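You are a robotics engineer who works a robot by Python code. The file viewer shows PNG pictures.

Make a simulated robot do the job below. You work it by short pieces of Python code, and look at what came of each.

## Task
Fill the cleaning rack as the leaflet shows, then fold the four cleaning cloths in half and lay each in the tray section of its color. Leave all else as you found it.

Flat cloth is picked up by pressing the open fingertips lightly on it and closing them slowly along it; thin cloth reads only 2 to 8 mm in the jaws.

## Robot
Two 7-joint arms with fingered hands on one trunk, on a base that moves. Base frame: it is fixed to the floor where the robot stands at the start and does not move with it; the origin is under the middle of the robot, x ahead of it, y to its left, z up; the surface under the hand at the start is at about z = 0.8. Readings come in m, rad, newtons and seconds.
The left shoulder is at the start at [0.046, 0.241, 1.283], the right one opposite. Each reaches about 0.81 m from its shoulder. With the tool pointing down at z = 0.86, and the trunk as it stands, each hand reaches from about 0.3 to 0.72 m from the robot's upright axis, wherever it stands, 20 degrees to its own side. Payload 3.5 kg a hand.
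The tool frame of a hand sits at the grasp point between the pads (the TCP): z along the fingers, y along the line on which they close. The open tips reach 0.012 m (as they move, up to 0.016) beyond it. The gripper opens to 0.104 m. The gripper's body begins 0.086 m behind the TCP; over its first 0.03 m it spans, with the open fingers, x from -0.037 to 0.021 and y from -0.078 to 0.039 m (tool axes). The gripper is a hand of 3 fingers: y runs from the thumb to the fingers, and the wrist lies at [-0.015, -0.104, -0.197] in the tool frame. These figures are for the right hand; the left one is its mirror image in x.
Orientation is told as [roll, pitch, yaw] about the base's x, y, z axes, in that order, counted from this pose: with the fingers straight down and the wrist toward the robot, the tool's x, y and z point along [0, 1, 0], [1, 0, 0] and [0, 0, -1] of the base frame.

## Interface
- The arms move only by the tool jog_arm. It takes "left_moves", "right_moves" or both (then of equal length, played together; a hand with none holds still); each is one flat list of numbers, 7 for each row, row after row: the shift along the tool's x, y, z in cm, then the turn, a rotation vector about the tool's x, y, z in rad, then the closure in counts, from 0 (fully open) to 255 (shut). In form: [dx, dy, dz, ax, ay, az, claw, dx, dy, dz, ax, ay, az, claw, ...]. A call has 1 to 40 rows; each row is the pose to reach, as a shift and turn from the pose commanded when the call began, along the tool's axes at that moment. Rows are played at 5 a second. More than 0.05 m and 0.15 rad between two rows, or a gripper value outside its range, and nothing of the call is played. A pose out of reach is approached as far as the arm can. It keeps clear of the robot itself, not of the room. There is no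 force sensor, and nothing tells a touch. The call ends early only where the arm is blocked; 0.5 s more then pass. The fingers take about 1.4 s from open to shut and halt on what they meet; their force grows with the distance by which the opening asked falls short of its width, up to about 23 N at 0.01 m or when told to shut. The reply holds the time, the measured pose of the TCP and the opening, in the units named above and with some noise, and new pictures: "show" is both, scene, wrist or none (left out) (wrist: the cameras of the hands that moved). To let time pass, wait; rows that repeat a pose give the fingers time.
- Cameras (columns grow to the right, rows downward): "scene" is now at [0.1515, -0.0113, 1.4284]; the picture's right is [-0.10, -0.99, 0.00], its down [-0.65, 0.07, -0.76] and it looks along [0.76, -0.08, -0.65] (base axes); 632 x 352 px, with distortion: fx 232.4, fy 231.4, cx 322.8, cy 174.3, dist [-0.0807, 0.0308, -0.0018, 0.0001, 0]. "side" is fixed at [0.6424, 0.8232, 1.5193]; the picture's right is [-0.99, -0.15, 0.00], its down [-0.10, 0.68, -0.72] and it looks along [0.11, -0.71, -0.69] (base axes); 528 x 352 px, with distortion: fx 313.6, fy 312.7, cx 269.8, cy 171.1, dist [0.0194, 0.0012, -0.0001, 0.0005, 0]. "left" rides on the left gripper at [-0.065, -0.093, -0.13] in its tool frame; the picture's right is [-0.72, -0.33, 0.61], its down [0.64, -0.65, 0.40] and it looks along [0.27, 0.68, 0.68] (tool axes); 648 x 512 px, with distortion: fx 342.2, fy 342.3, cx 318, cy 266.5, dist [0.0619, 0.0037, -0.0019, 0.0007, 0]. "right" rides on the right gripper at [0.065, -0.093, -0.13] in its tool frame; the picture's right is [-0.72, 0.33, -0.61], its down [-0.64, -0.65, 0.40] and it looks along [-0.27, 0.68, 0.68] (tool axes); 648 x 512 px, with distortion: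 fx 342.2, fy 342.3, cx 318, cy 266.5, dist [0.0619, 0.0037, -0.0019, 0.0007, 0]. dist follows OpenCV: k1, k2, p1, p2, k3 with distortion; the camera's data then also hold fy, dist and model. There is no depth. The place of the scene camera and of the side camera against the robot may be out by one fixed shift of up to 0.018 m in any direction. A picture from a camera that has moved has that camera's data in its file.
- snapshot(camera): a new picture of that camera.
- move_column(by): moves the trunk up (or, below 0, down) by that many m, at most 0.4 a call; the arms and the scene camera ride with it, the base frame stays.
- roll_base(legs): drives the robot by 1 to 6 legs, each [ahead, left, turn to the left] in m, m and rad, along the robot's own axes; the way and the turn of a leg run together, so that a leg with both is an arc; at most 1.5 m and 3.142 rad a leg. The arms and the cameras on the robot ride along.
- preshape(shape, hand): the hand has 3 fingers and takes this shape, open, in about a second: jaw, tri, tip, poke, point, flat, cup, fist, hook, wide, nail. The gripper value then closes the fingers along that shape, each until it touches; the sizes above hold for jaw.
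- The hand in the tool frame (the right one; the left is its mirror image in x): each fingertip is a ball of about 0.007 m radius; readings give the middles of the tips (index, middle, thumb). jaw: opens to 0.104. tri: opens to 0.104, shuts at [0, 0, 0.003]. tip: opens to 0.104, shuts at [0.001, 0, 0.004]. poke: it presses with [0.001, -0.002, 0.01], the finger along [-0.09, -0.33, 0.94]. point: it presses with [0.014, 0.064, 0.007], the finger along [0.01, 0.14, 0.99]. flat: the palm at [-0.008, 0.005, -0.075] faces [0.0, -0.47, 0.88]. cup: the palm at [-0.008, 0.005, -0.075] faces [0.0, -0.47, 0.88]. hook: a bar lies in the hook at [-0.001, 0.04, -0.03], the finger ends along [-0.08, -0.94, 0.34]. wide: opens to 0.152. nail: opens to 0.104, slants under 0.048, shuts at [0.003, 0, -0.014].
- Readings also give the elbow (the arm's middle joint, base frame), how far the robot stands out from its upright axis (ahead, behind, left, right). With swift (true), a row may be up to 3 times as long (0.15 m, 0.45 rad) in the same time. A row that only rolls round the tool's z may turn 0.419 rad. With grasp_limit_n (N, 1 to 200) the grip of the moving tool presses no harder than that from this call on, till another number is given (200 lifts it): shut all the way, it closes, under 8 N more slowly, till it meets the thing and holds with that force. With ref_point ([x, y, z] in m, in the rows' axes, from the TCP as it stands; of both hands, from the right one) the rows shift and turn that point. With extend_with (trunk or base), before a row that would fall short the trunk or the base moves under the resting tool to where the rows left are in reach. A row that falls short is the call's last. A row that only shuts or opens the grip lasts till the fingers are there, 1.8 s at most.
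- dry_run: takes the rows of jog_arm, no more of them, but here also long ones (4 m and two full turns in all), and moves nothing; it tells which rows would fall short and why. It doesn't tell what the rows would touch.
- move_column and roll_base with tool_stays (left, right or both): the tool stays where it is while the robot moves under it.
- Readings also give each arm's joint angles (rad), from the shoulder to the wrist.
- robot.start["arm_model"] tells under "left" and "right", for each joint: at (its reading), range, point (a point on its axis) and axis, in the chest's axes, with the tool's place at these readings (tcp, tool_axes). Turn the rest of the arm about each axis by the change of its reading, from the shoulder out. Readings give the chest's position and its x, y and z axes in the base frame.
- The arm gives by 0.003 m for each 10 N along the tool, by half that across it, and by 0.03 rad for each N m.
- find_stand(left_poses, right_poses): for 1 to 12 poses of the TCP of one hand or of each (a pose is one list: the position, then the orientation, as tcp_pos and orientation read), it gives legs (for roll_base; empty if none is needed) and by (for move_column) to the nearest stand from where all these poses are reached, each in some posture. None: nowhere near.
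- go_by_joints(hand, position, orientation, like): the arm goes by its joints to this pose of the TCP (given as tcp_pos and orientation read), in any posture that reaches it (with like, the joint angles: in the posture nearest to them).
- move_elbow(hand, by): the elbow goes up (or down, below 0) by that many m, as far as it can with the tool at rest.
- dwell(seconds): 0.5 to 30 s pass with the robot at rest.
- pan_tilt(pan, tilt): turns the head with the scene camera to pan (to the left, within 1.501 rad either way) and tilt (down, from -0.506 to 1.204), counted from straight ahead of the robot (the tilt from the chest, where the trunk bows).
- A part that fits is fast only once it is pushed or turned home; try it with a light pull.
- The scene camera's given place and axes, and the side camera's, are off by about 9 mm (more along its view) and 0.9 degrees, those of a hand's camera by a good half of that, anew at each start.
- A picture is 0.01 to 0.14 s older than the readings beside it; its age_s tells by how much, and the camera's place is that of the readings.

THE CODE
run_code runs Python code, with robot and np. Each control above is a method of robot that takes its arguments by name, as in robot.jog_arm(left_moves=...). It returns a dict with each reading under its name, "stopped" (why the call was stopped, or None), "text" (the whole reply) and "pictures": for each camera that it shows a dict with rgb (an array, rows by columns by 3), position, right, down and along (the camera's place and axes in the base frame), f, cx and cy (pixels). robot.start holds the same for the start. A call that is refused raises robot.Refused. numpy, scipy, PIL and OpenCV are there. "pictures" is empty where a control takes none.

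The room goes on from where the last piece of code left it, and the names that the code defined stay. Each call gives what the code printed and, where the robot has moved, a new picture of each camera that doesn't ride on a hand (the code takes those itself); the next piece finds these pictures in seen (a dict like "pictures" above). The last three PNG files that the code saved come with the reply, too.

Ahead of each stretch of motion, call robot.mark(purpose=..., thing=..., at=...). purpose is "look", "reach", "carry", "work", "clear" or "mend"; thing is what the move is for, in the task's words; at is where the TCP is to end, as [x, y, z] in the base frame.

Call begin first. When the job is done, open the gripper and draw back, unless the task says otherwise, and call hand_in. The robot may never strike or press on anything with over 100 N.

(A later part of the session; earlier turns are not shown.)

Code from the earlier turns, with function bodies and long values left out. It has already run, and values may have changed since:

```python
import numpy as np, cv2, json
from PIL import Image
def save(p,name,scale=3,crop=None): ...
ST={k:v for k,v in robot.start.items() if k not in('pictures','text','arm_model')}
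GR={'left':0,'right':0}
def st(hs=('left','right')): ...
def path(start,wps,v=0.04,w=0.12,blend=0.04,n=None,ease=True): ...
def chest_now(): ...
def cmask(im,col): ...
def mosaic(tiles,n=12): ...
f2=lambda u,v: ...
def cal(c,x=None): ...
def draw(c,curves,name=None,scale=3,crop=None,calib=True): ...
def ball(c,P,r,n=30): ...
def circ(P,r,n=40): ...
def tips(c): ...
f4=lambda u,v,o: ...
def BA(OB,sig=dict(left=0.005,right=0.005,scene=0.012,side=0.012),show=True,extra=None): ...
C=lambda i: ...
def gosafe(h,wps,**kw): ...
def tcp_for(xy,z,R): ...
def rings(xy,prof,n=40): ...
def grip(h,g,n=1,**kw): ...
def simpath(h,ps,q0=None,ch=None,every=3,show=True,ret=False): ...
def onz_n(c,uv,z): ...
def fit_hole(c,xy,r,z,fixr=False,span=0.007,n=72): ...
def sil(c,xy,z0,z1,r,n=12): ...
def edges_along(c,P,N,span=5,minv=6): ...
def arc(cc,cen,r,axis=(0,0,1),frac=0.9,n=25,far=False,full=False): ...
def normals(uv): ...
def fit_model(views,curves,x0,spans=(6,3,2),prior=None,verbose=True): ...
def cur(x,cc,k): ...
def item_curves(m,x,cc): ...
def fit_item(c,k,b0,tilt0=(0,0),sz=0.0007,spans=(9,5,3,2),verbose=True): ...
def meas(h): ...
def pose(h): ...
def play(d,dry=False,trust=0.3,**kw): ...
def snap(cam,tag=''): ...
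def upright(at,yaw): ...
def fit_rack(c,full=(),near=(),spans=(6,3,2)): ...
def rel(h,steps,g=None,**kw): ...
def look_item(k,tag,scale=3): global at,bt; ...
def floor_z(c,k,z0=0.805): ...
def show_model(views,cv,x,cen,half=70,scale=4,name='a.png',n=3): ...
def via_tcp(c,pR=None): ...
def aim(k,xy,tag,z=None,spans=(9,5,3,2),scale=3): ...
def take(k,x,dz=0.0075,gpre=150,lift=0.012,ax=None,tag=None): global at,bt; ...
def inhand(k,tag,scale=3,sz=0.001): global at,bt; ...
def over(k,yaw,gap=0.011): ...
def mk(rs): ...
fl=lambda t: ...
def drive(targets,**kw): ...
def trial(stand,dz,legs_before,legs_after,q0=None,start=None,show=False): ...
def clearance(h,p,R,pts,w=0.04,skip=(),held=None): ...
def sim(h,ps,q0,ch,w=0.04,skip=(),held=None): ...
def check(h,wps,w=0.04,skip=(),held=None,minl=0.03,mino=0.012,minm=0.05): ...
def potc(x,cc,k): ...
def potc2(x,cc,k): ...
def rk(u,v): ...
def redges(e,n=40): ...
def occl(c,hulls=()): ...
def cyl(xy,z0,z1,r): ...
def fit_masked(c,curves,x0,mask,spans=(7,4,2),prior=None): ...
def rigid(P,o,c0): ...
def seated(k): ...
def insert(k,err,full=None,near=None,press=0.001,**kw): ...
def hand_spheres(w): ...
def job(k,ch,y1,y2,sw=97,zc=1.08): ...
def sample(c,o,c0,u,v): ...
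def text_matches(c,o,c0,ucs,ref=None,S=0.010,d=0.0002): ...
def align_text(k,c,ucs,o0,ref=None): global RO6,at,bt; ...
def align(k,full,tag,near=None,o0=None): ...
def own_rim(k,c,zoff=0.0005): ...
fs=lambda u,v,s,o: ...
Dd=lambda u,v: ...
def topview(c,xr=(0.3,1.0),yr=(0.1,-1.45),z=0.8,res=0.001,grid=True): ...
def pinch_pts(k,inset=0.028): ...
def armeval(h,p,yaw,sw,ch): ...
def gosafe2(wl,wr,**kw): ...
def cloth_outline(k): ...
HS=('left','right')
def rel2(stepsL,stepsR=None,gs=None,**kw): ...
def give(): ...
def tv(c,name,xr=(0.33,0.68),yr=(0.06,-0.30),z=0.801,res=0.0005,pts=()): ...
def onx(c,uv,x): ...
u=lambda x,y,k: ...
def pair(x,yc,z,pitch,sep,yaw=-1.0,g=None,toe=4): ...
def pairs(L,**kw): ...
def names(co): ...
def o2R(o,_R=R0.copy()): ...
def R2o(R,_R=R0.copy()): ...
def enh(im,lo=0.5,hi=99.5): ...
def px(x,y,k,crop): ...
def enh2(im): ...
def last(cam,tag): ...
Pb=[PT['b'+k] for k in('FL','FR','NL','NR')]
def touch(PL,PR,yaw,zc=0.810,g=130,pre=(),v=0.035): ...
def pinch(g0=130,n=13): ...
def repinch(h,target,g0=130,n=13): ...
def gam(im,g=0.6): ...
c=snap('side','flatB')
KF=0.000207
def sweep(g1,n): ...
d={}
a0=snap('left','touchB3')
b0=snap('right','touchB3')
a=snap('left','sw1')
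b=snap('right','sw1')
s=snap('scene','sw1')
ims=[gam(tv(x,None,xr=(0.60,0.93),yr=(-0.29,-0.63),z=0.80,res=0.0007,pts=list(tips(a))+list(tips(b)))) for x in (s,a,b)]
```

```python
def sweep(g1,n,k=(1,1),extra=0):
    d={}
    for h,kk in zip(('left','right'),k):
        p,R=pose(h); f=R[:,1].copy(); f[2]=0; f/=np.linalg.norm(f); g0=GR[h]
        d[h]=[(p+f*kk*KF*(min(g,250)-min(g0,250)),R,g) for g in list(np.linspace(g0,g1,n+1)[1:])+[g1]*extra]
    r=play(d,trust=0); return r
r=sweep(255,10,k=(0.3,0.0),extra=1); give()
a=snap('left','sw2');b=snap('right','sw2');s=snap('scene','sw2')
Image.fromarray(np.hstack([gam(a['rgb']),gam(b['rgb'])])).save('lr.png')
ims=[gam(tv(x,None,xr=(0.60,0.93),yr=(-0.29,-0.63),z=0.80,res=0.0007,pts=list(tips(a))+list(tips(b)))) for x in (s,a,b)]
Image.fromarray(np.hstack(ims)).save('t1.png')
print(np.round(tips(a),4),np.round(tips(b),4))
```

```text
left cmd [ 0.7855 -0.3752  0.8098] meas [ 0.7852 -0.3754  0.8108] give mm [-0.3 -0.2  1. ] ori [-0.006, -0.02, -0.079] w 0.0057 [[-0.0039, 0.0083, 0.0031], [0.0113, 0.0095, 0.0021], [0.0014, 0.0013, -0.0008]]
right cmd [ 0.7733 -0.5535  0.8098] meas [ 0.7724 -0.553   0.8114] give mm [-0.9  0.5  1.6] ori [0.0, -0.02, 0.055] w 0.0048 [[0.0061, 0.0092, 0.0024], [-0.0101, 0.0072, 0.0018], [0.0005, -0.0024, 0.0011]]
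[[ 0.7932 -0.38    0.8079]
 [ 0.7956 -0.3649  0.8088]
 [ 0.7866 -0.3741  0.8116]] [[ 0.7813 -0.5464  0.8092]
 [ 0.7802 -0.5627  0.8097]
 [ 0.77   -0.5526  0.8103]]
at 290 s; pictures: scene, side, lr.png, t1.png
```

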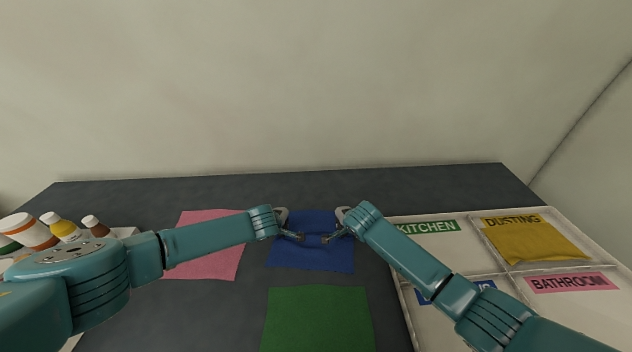

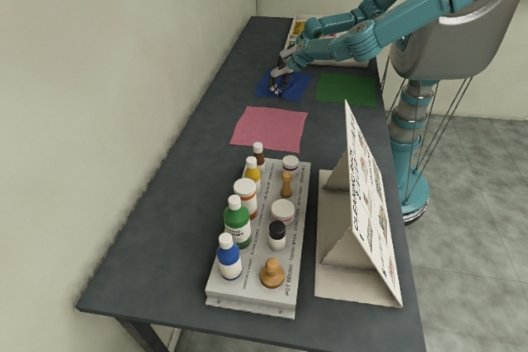

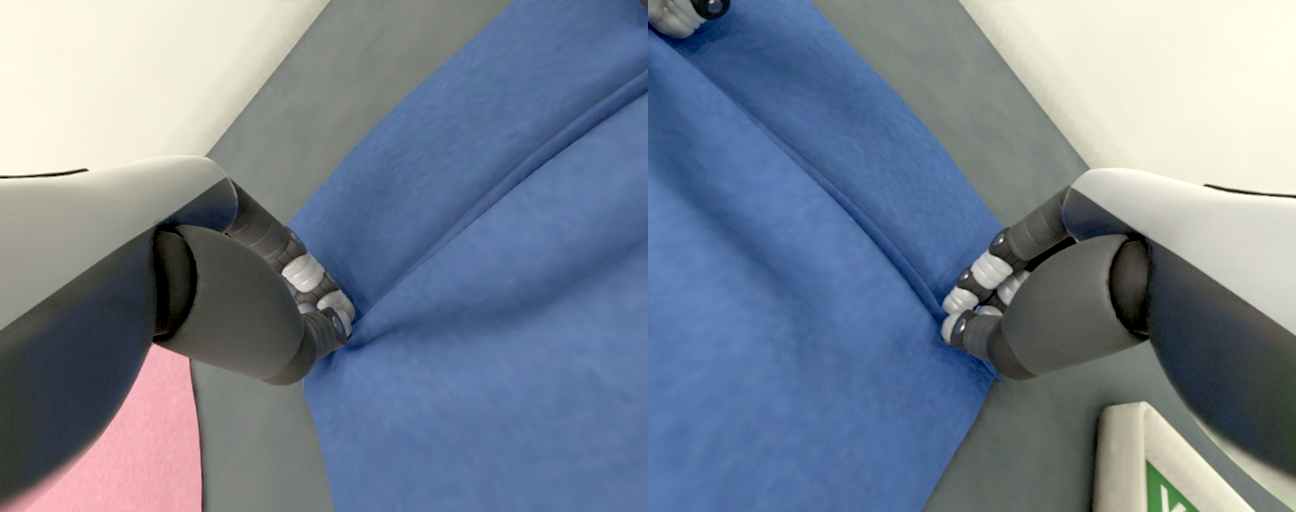

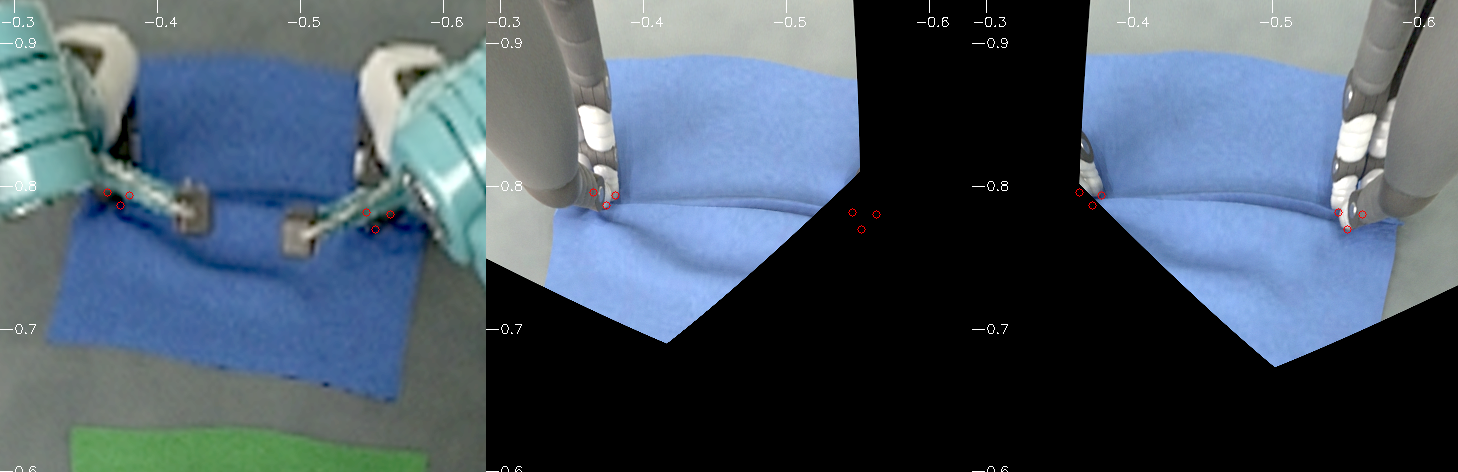

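```python
robot.mark(purpose='work',thing='blue cloth',at=[0.779,-0.464,0.975])
zs=[0.004,0.012,0.024,0.04,0.06,0.082,0.104,0.126,0.144,0.158,0.165]
r=rel2([[-0.005*z/0.165,0,z] for z in zs],[[0.004*z/0.165,0.0005*z/0.165,z] for z in zs]); print(r['stopped']); give(); st()
a=snap('left','liftB');b=snap('right','liftB');c=snap('side','liftB');s=snap('scene','liftB')
Image.fromarray(np.hstack([gam(a['rgb']),gam(b['rgb'])])).save('lr.png'); save(gam(c['rgb']),'s.png',8,crop=(220,0,340,110)); save(gam(s['rgb']),'sc.png',8,crop=(250,140,380,250))
```

```text
None
left cmd [ 0.7805 -0.3752  0.9748] meas [ 0.7804 -0.375   0.975 ] give mm [-0.1  0.2  0.2] ori [0.0, -0.017, -0.081] w 0.0055 [[-0.0031, 0.0079, 0.0027], [0.0106, 0.0084, 0.002], [0.0014, 0.0013, -0.0008]]
right cmd [ 0.7773 -0.553   0.9748] meas [ 0.777  -0.5531  0.9724] give mm [-0.3 -0.1 -2.4] ori [-0.002, -0.016, 0.056] w 0.0029 [[0.003, 0.0096, 0.0032], [-0.0108, 0.0061, 0.0027], [-0.0003, -0.0023, 0.001]]
left [0.7804, -0.375, 0.975] [0.0, -0.017, -0.081] w 0.0055 elb [0.5275, -0.1155, 1.1993] q [1.363, 0.436, -1.525, 1.546, 0.707, -1.183, 1.183]
right [0.777, -0.5531, 0.9724] [-0.002, -0.016, 0.056] w 0.0029 elb [0.4677, -0.7449, 1.0741] q [0.82, 0.218, -0.705, 1.573, 0.248, -1.475, 0.639]
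base [0.2057, -0.452, -0.001] chest [0.2318, -0.4553, 1.2791] [0.9971, -0.003, -0.0756] t 292.5
at 294 s; pictures: scene, side, lr.png, s.png, sc.png
```

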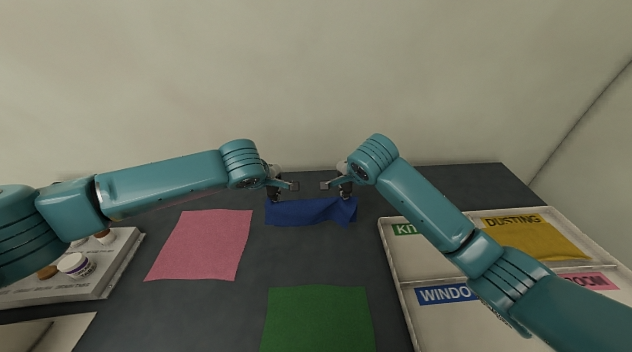

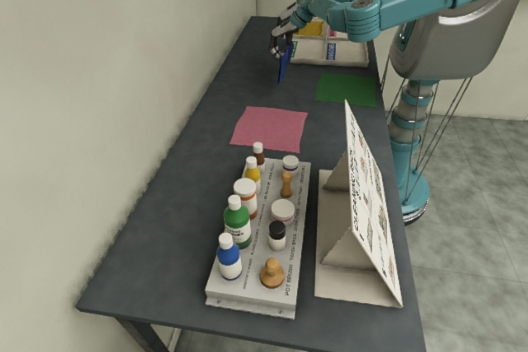

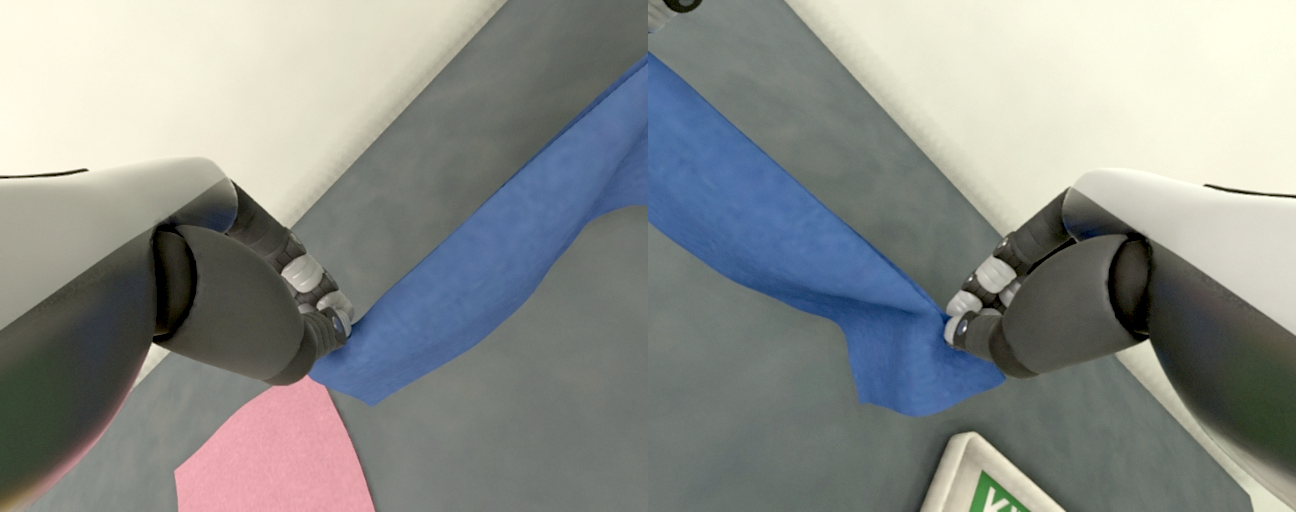

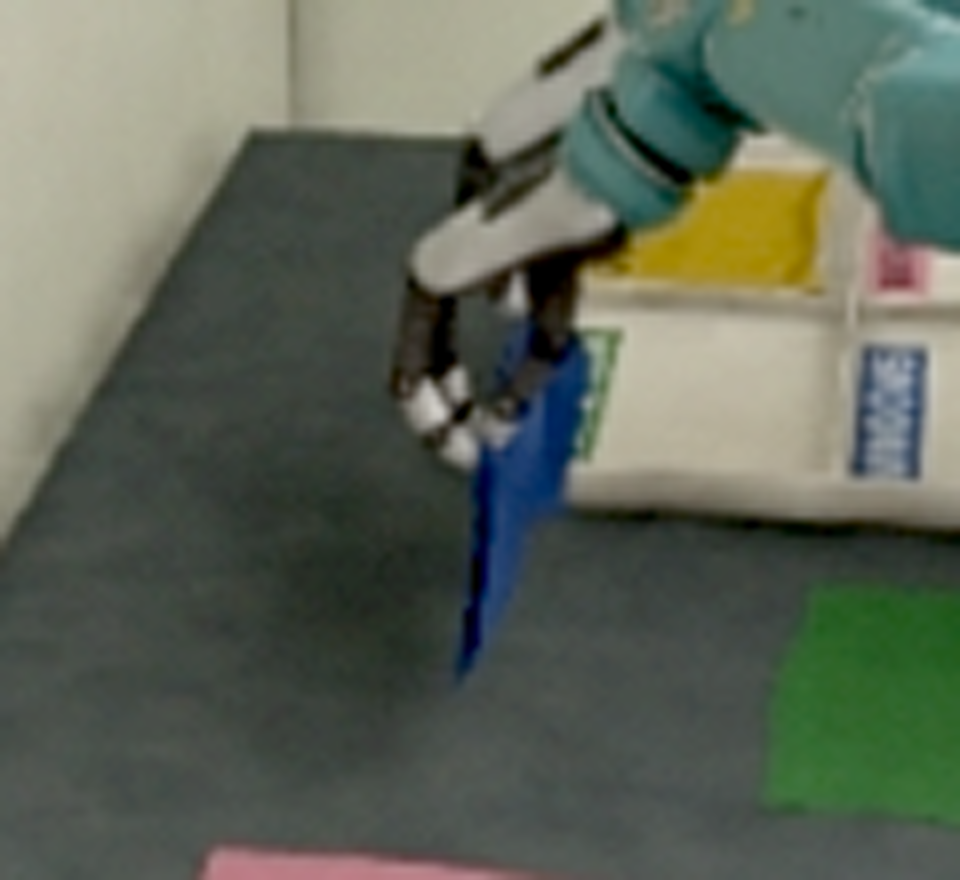

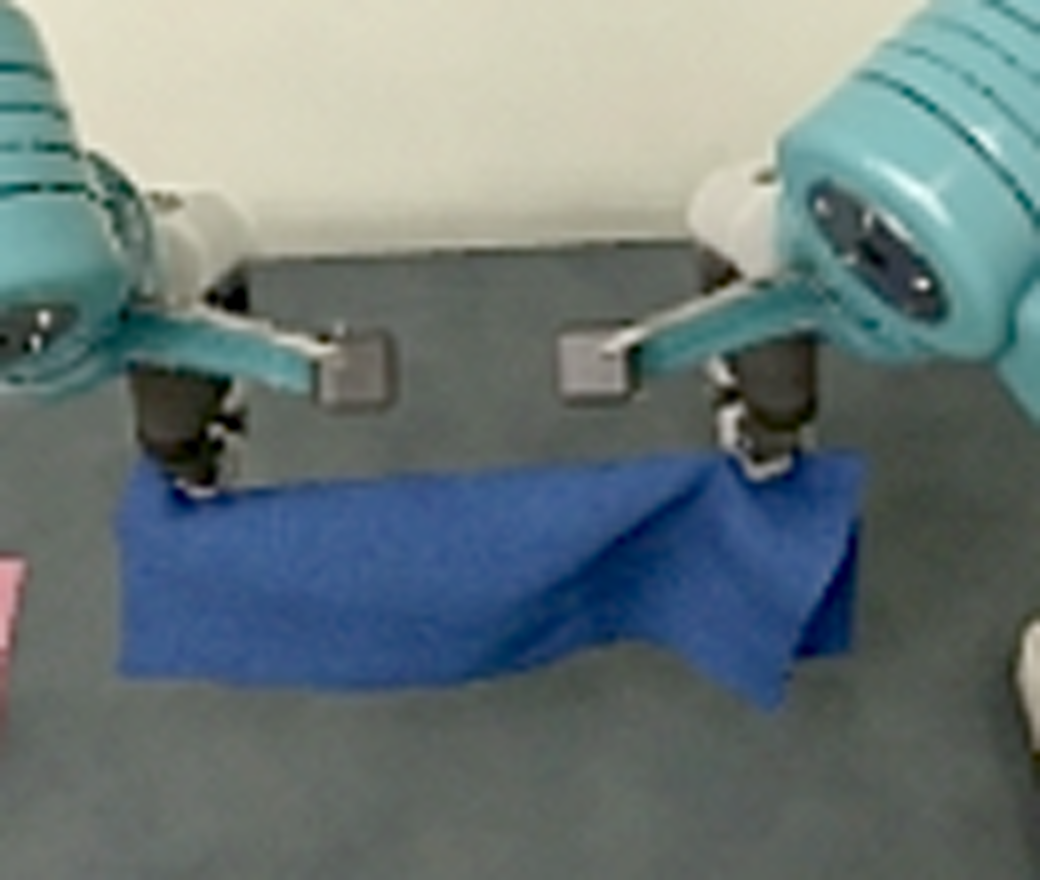

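```python
SEP=0.178
bx,by,bh=ST['robot x, y, heading']
LAYN=[(0.655,0.935,-5),(0.635,0.914,-8),(0.58,0.895,-8),(0.512,0.85,-8),(0.476,0.828,-8),(0.466,0.8225,-8)]
dx=bx-0.09; ym=(pose('left')[0][1]+pose('right')[0][1])/2
wl,wr=pairs([(x+dx,ym,z,p) for x,z,p in LAYN],sep=SEP)
dd={h:path((*pose(h),GR[h]),w,0.017,0.12,0.02,n=18) for h,w in(('left',wl),('right',wr))}
t=play(dd,dry=True)['text']
for h in HS: print(sim(h,dd[h],ST[h+'_joint angles'],chest_now())[1])
assert t.startswith('every row')
robot.mark(purpose='carry',thing='blue cloth',at=[0.466,-0.822,0.8225])
r=drive([(0.09,-0.812,0.0)]); print(r['stopped']); st()
a=snap('left','atB');b=snap('right','atB');s=snap('scene','atB')
Image.fromarray(np.hstack([gam(a['rgb']),gam(b['rgb'])])).save('lr.png')
```

```text
every row is in reach
left fingertips at the last pose, as now bent (base frame): [[0.59, -0.378, 0.821], [0.592, -0.364, 0.822], [0.583, -0.374, 0.824]]
right fingertips at the last pose, as now bent (base frame): [[0.588, -0.55, 0.82], [0.586, -0.564, 0.82], [0.577, -0.554, 0.82]]
leaf 0.130(20) obj 0.311(purple 20) m 0.53 e 0.000 sw 75 d 0.366
leaf 0.542(11) obj 0.608(purple 11) m 0.50 e 0.000 sw 29 d 0.360
None
left [0.6651, -0.7328, 0.9749] [-0.001, -0.017, -0.079] w 0.0055 elb [0.4122, -0.4721, 1.2023] q [1.363, 0.436, -1.525, 1.545, 0.707, -1.183, 1.183]
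right [0.6631, -0.9101, 0.9737] [-0.002, -0.016, 0.058] w 0.0029 elb [0.3524, -1.1022, 1.0736] q [0.82, 0.216, -0.705, 1.573, 0.248, -1.475, 0.637]
base [0.0896, -0.8139, -0.001] chest [0.1173, -0.8146, 1.2807] [0.9971, -0.002, -0.0758] t 296.9
at 298 s; pictures: scene, side, lr.png
```

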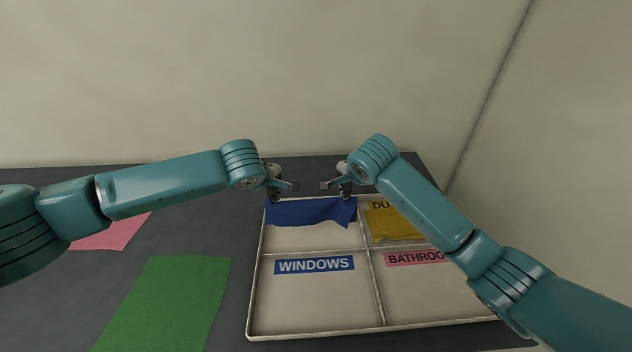

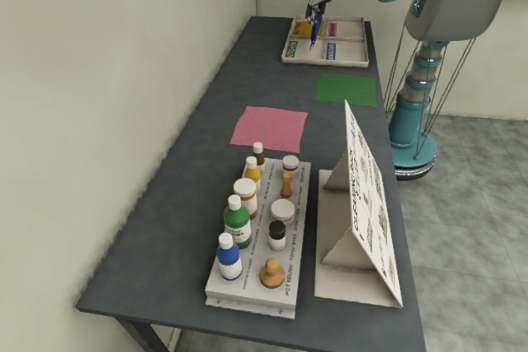

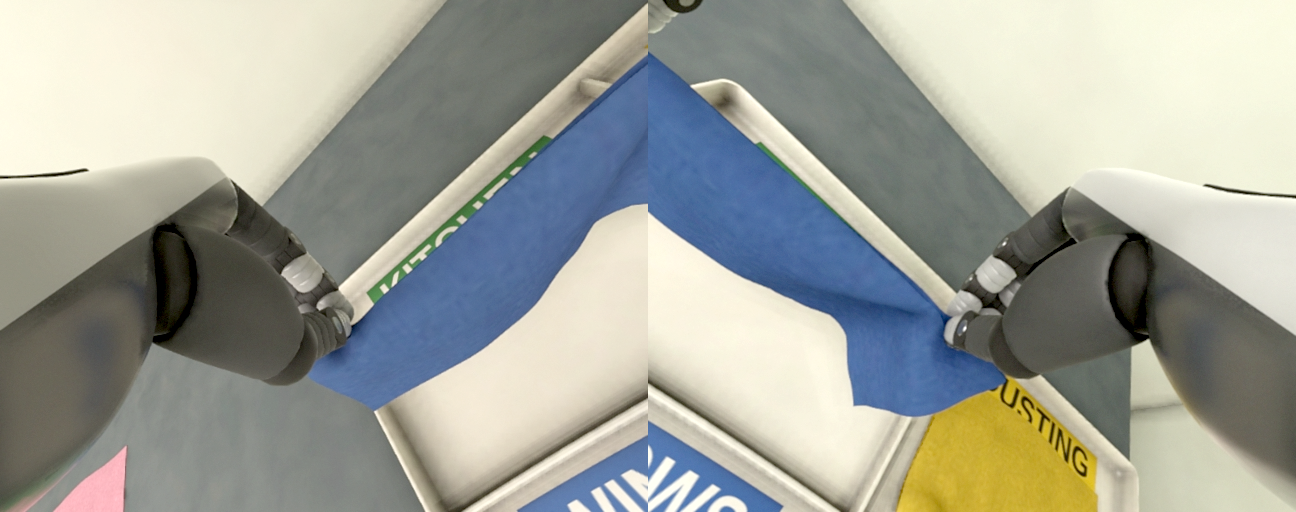

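```python
ycB=lambda x:-0.822-0.0175*(x-0.5)
wl,wr=pairs([(x,ycB(x),z,p) for x,z,p in LAYN[:2]+[(0.565,0.886,-8)]],sep=SEP)
r=gosafe2(wl,wr,v=0.017,blend=0.02); give()
a=snap('left','midB');b=snap('right','midB');s=snap('scene','midB');c=snap('side','midB')
Image.fromarray(np.hstack([gam(a['rgb']),gam(b['rgb'])])).save('lr.png'); save(gam(c['rgb']),'s.png',8,crop=(270,0,390,80)); save(gam(s['rgb']),'sc.png',6,crop=(230,190,400,320))
```

```text
left cmd [ 0.5665 -0.7349  0.8862] meas [ 0.5663 -0.7366  0.8867] give mm [-0.2 -1.7  0.5] ori [-0.001, -0.142, -0.084] w 0.0055 [[-0.0031, 0.0079, 0.0027], [0.0106, 0.0084, 0.002], [0.0014, 0.0013, -0.0008]]
right cmd [ 0.5632 -0.9133  0.8864] meas [ 0.5627 -0.9162  0.8874] give mm [-0.5 -2.9  1. ] ori [-0.003, -0.14, 0.052] w 0.0029 [[0.003, 0.0096, 0.0032], [-0.0108, 0.0061, 0.0027], [-0.0003, -0.0023, 0.001]]
at 300 s; pictures: scene, side, lr.png, s.png, sc.png
```

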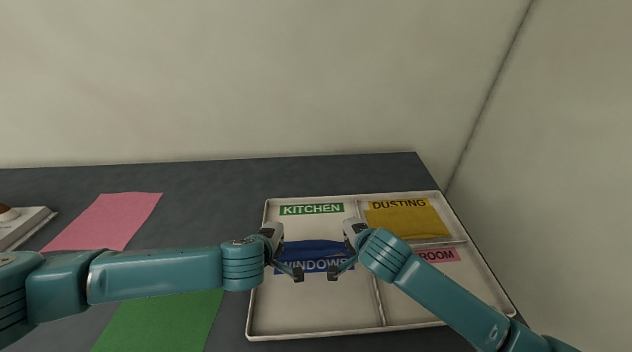

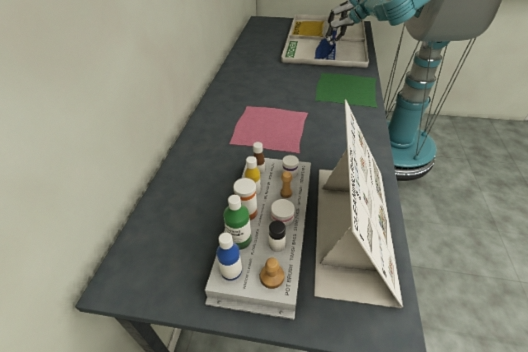

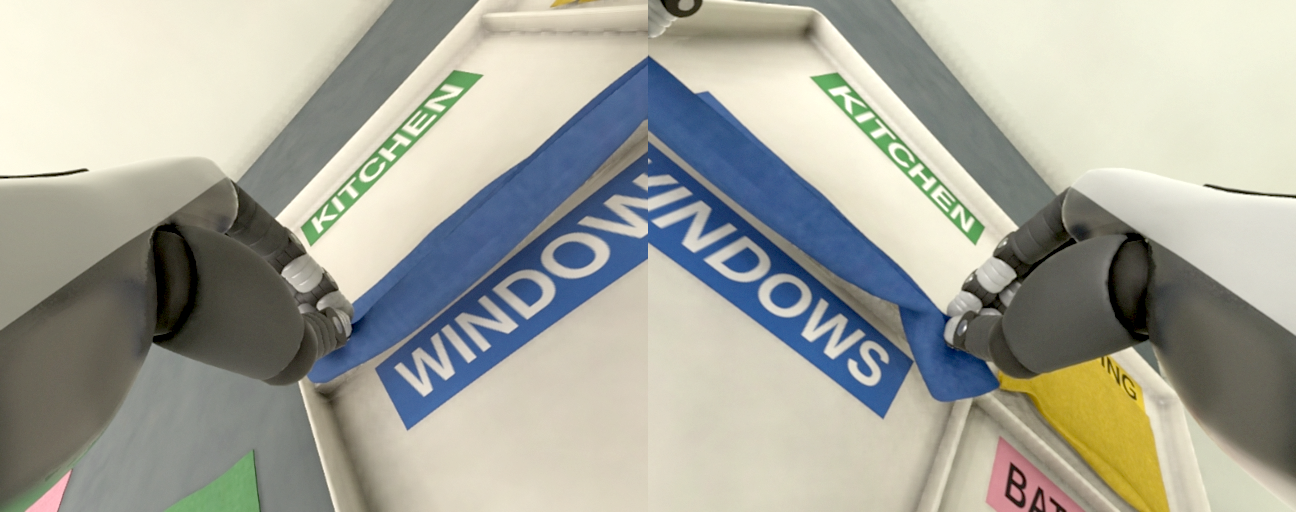

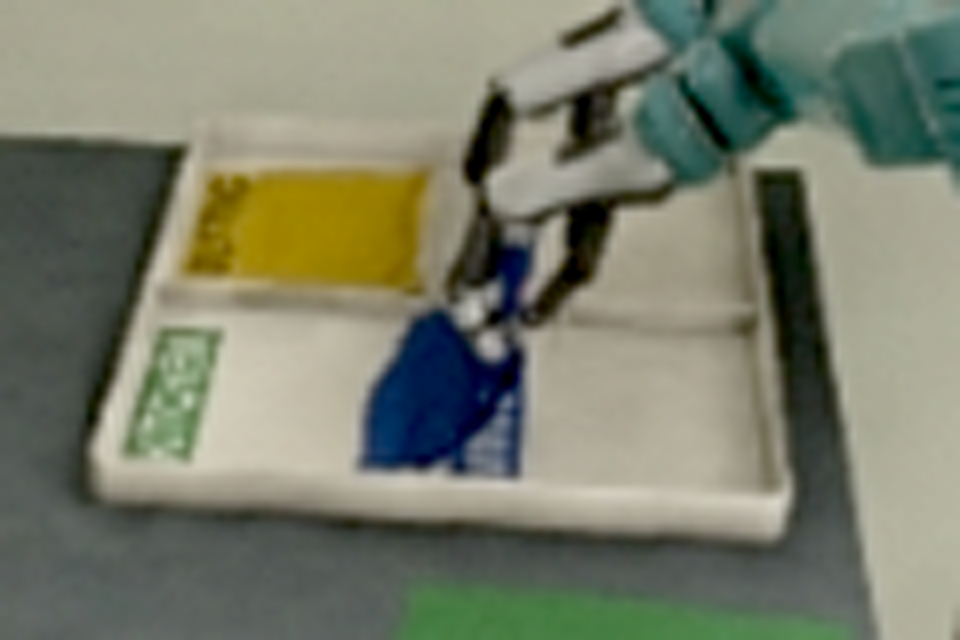

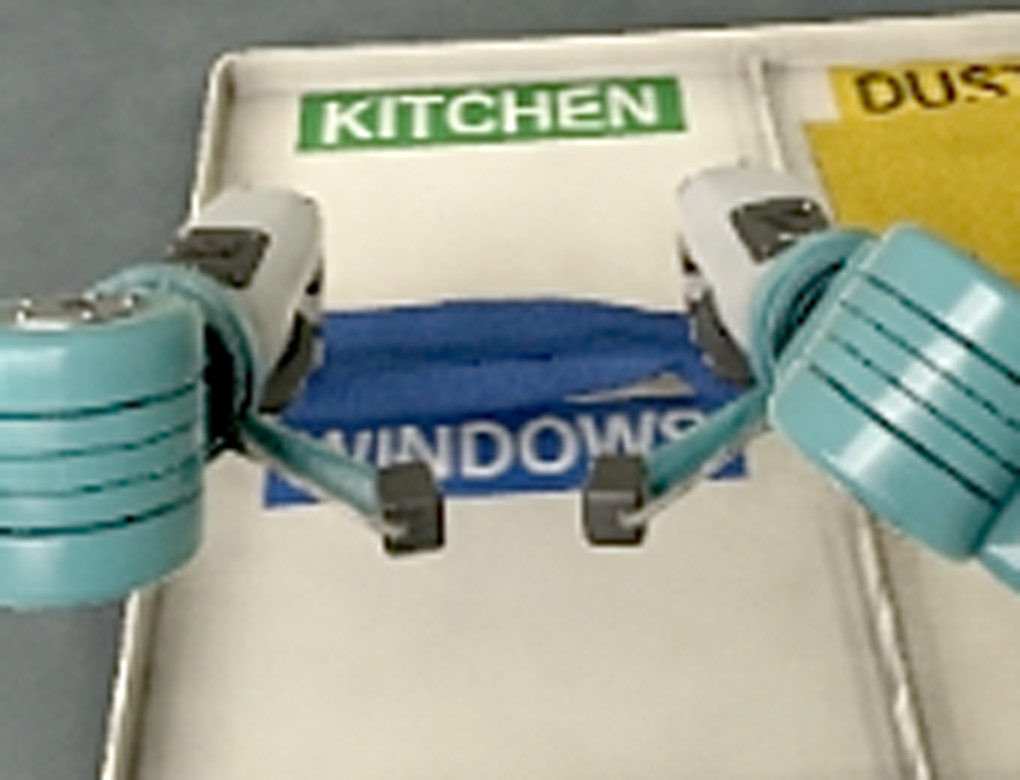

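```python
wl,wr=pairs([(x,ycB(x),z,p) for x,z,p in LAYN[3:]],sep=SEP)
r=gosafe2(wl,wr,v=0.017,blend=0.02); give()
a=snap('left','layB');b=snap('right','layB');s=snap('scene','layB');c=snap('side','layB')
Image.fromarray(np.hstack([gam(a['rgb']),gam(b['rgb'])])).save('lr.png'); save(gam(c['rgb']),'s.png',8,crop=(270,0,390,80))
ims=[gam(tv(x,None,xr=(0.38,0.63),yr=(-0.65,-0.99),z=0.807,res=0.0006)) for x in (s,a,b)]
Image.fromarray(np.hstack(ims)).save('t1.png')
```

```text
left cmd [ 0.4671 -0.7327  0.8225] meas [ 0.4662 -0.7332  0.8225] give mm [-0.9 -0.5  0. ] ori [-0.001, -0.14, -0.086] w 0.0055 [[-0.0031, 0.0079, 0.0027], [0.0106, 0.0084, 0.002], [0.0014, 0.0013, -0.0008]]
right cmd [ 0.4643 -0.9108  0.8222] meas [ 0.464  -0.9117  0.8215] give mm [-0.3 -0.9 -0.7] ori [-0.003, -0.14, 0.052] w 0.0029 [[0.003, 0.0096, 0.0032], [-0.0108, 0.0061, 0.0027], [-0.0003, -0.0023, 0.001]]
at 303 s; pictures: scene, side, lr.png, s.png, t1.png
```

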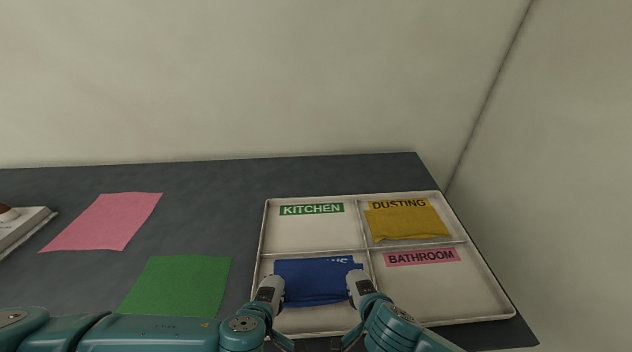

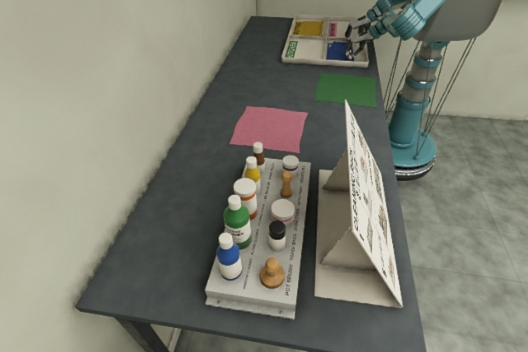

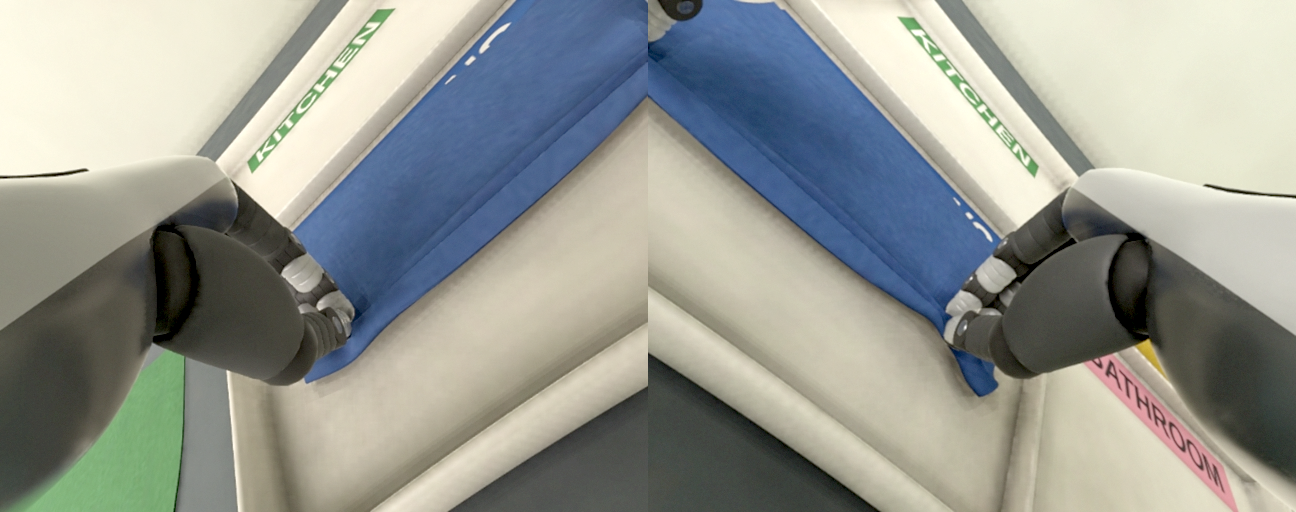

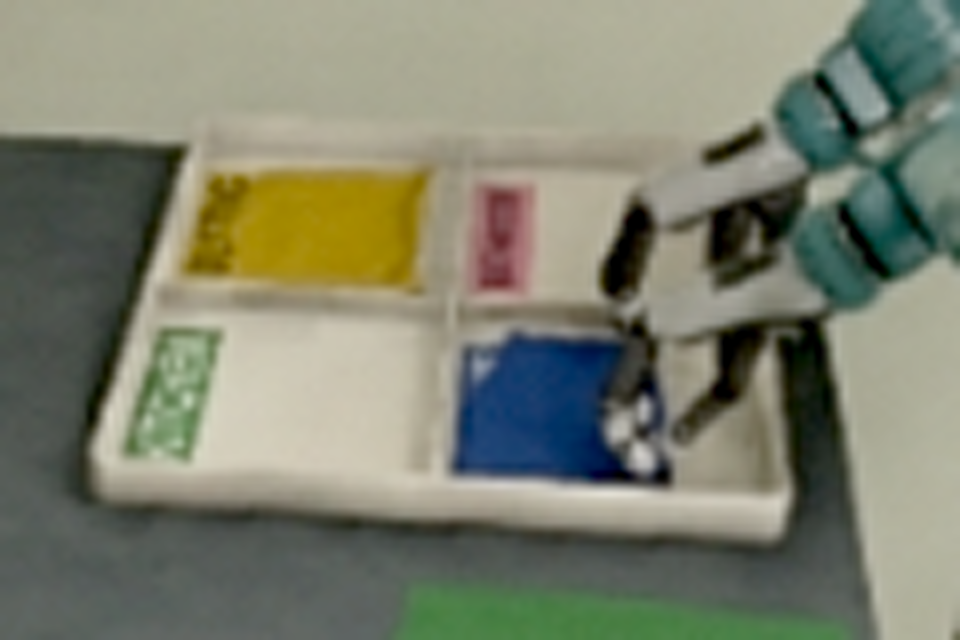

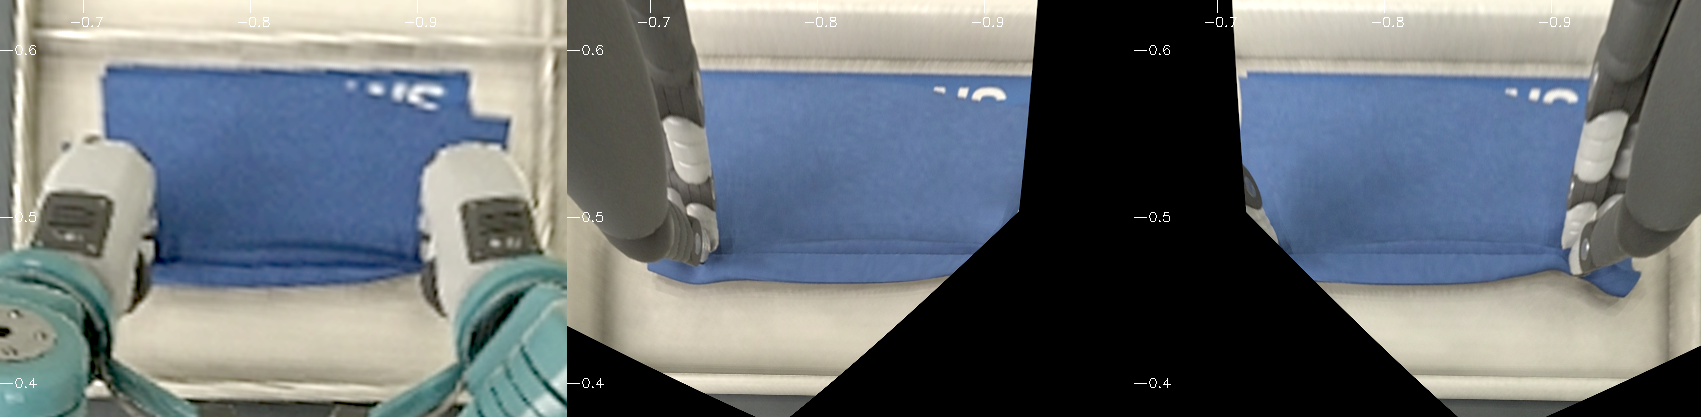

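```python
robot.mark(purpose='clear',thing='blue cloth',at=[0.485,-0.822,0.935])
steps=[[0,0,-0.001],[0,0,-0.002],[0,0,-0.002],[0,0,-0.001],[0,0,0.005],[0,0,0.016],[0.001,0,0.036],[0.004,0,0.062],[0.01,0,0.088],[0.016,0,0.106],[0.02,0,0.113]]
gs=[238,220,204,198,198,195,180,160,140,120,120]
r=rel2(steps,gs=gs); print(r['stopped']); give()
a=snap('left','relB2');b=snap('right','relB2');c=snap('side','relB2');s=snap('scene','relB2')
Image.fromarray(np.hstack([gam(a['rgb']),gam(b['rgb'])])).save('lr.png')
ims=[gam(tv(x,None,xr=(0.38,0.63),yr=(-0.65,-0.99),z=0.807,res=0.0006)) for x in (s,a,b)]
Image.fromarray(np.hstack(ims)).save('t1.png')
```

```text
None
left cmd [ 0.4871 -0.7327  0.9355] meas [ 0.488  -0.7326  0.9338] give mm [ 0.9  0.1 -1.7] ori [-0.001, -0.14, -0.086] w 0.0544 [[-0.0064, 0.0352, 0.0041], [0.011, 0.036, 0.0043], [-0.0004, -0.0356, 0.0023]]
right cmd [ 0.4843 -0.9108  0.9352] meas [ 0.4841 -0.9107  0.9348] give mm [-0.2  0.1 -0.4] ori [-0.003, -0.139, 0.052] w 0.0539 [[0.0062, 0.034, 0.0042], [-0.0109, 0.0354, 0.0041], [0.0002, -0.0351, 0.0031]]
at 306 s; pictures: scene, side, lr.png, t1.png
```

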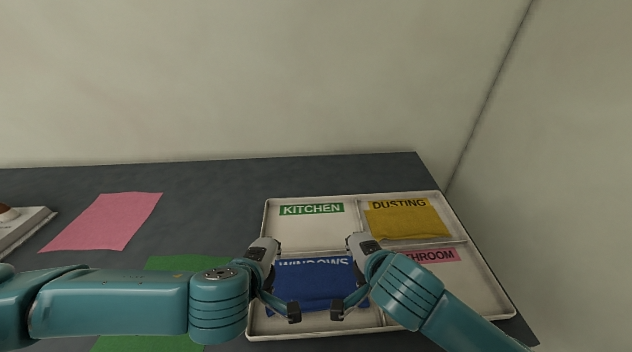

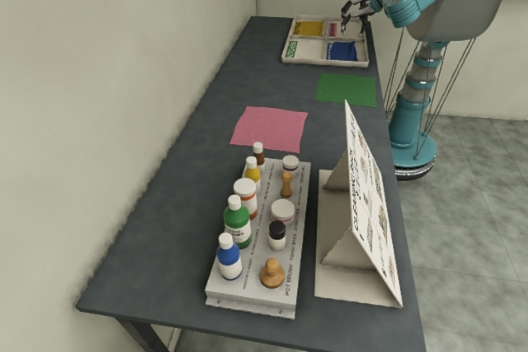

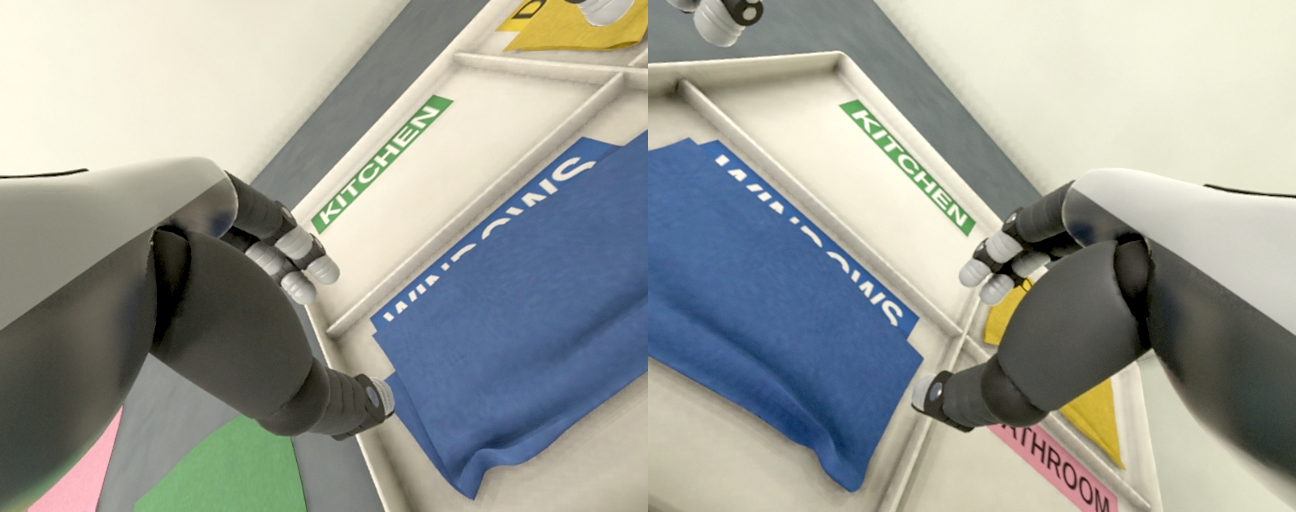

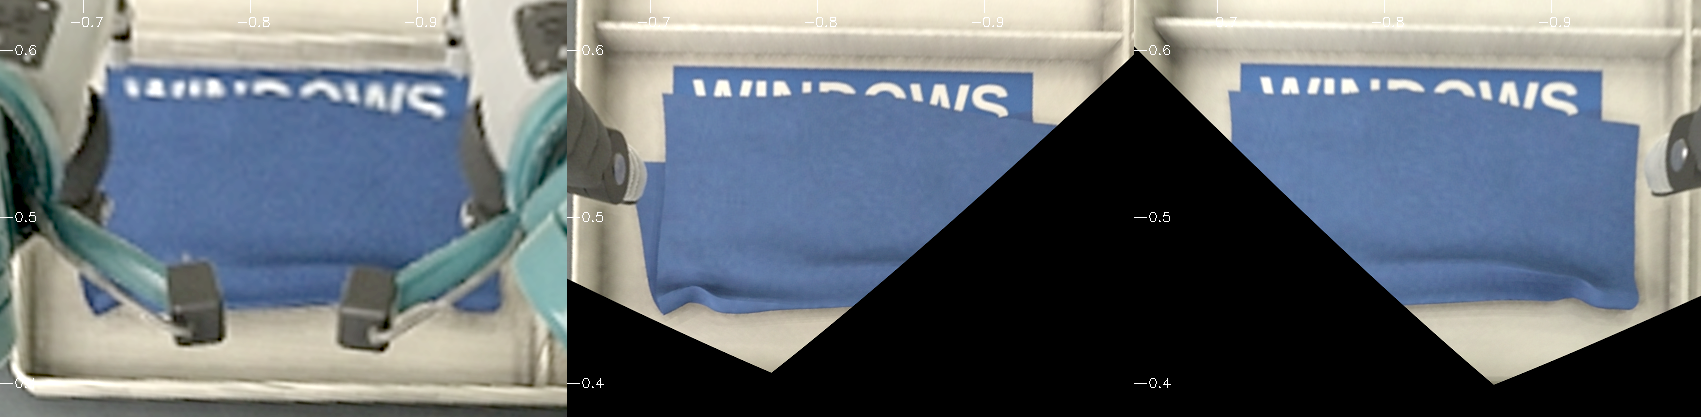

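```python
def enh3(im,k='b',lo=0.5,hi=99.7):
    g=im.astype(float).sum(2); m=cv2.erode((cmask(im,k)>0).astype(np.uint8),np.ones((5,5)))>0; l,h=np.percentile(g[m],[lo,hi]); return np.clip((g-l)/(h-l)*230+10,0,255).astype(np.uint8)
ims=[enh3(topview(x,(0.42,0.61),(-0.66,-0.98),0.807,0.00022,grid=False)) for x in (a,b)]
Image.fromarray(ims[0]).save('t1.png');Image.fromarray(ims[1]).save('t2.png')
bm=last('right','midB'); am=last('left','midB')
Image.fromarray(np.hstack([cv2.resize(enh3(bm['rgb'])[180:430,130:380],None,fx=3.6,fy=3.6,interpolation=cv2.INTER_CUBIC),cv2.resize(enh3(last('right','atB')['rgb'])[200:450,130:380],None,fx=3.6,fy=3.6,interpolation=cv2.INTER_CUBIC)])).save('t3.png')
```

```text
at 306 s; pictures: t1.png, t2.png, t3.png
```

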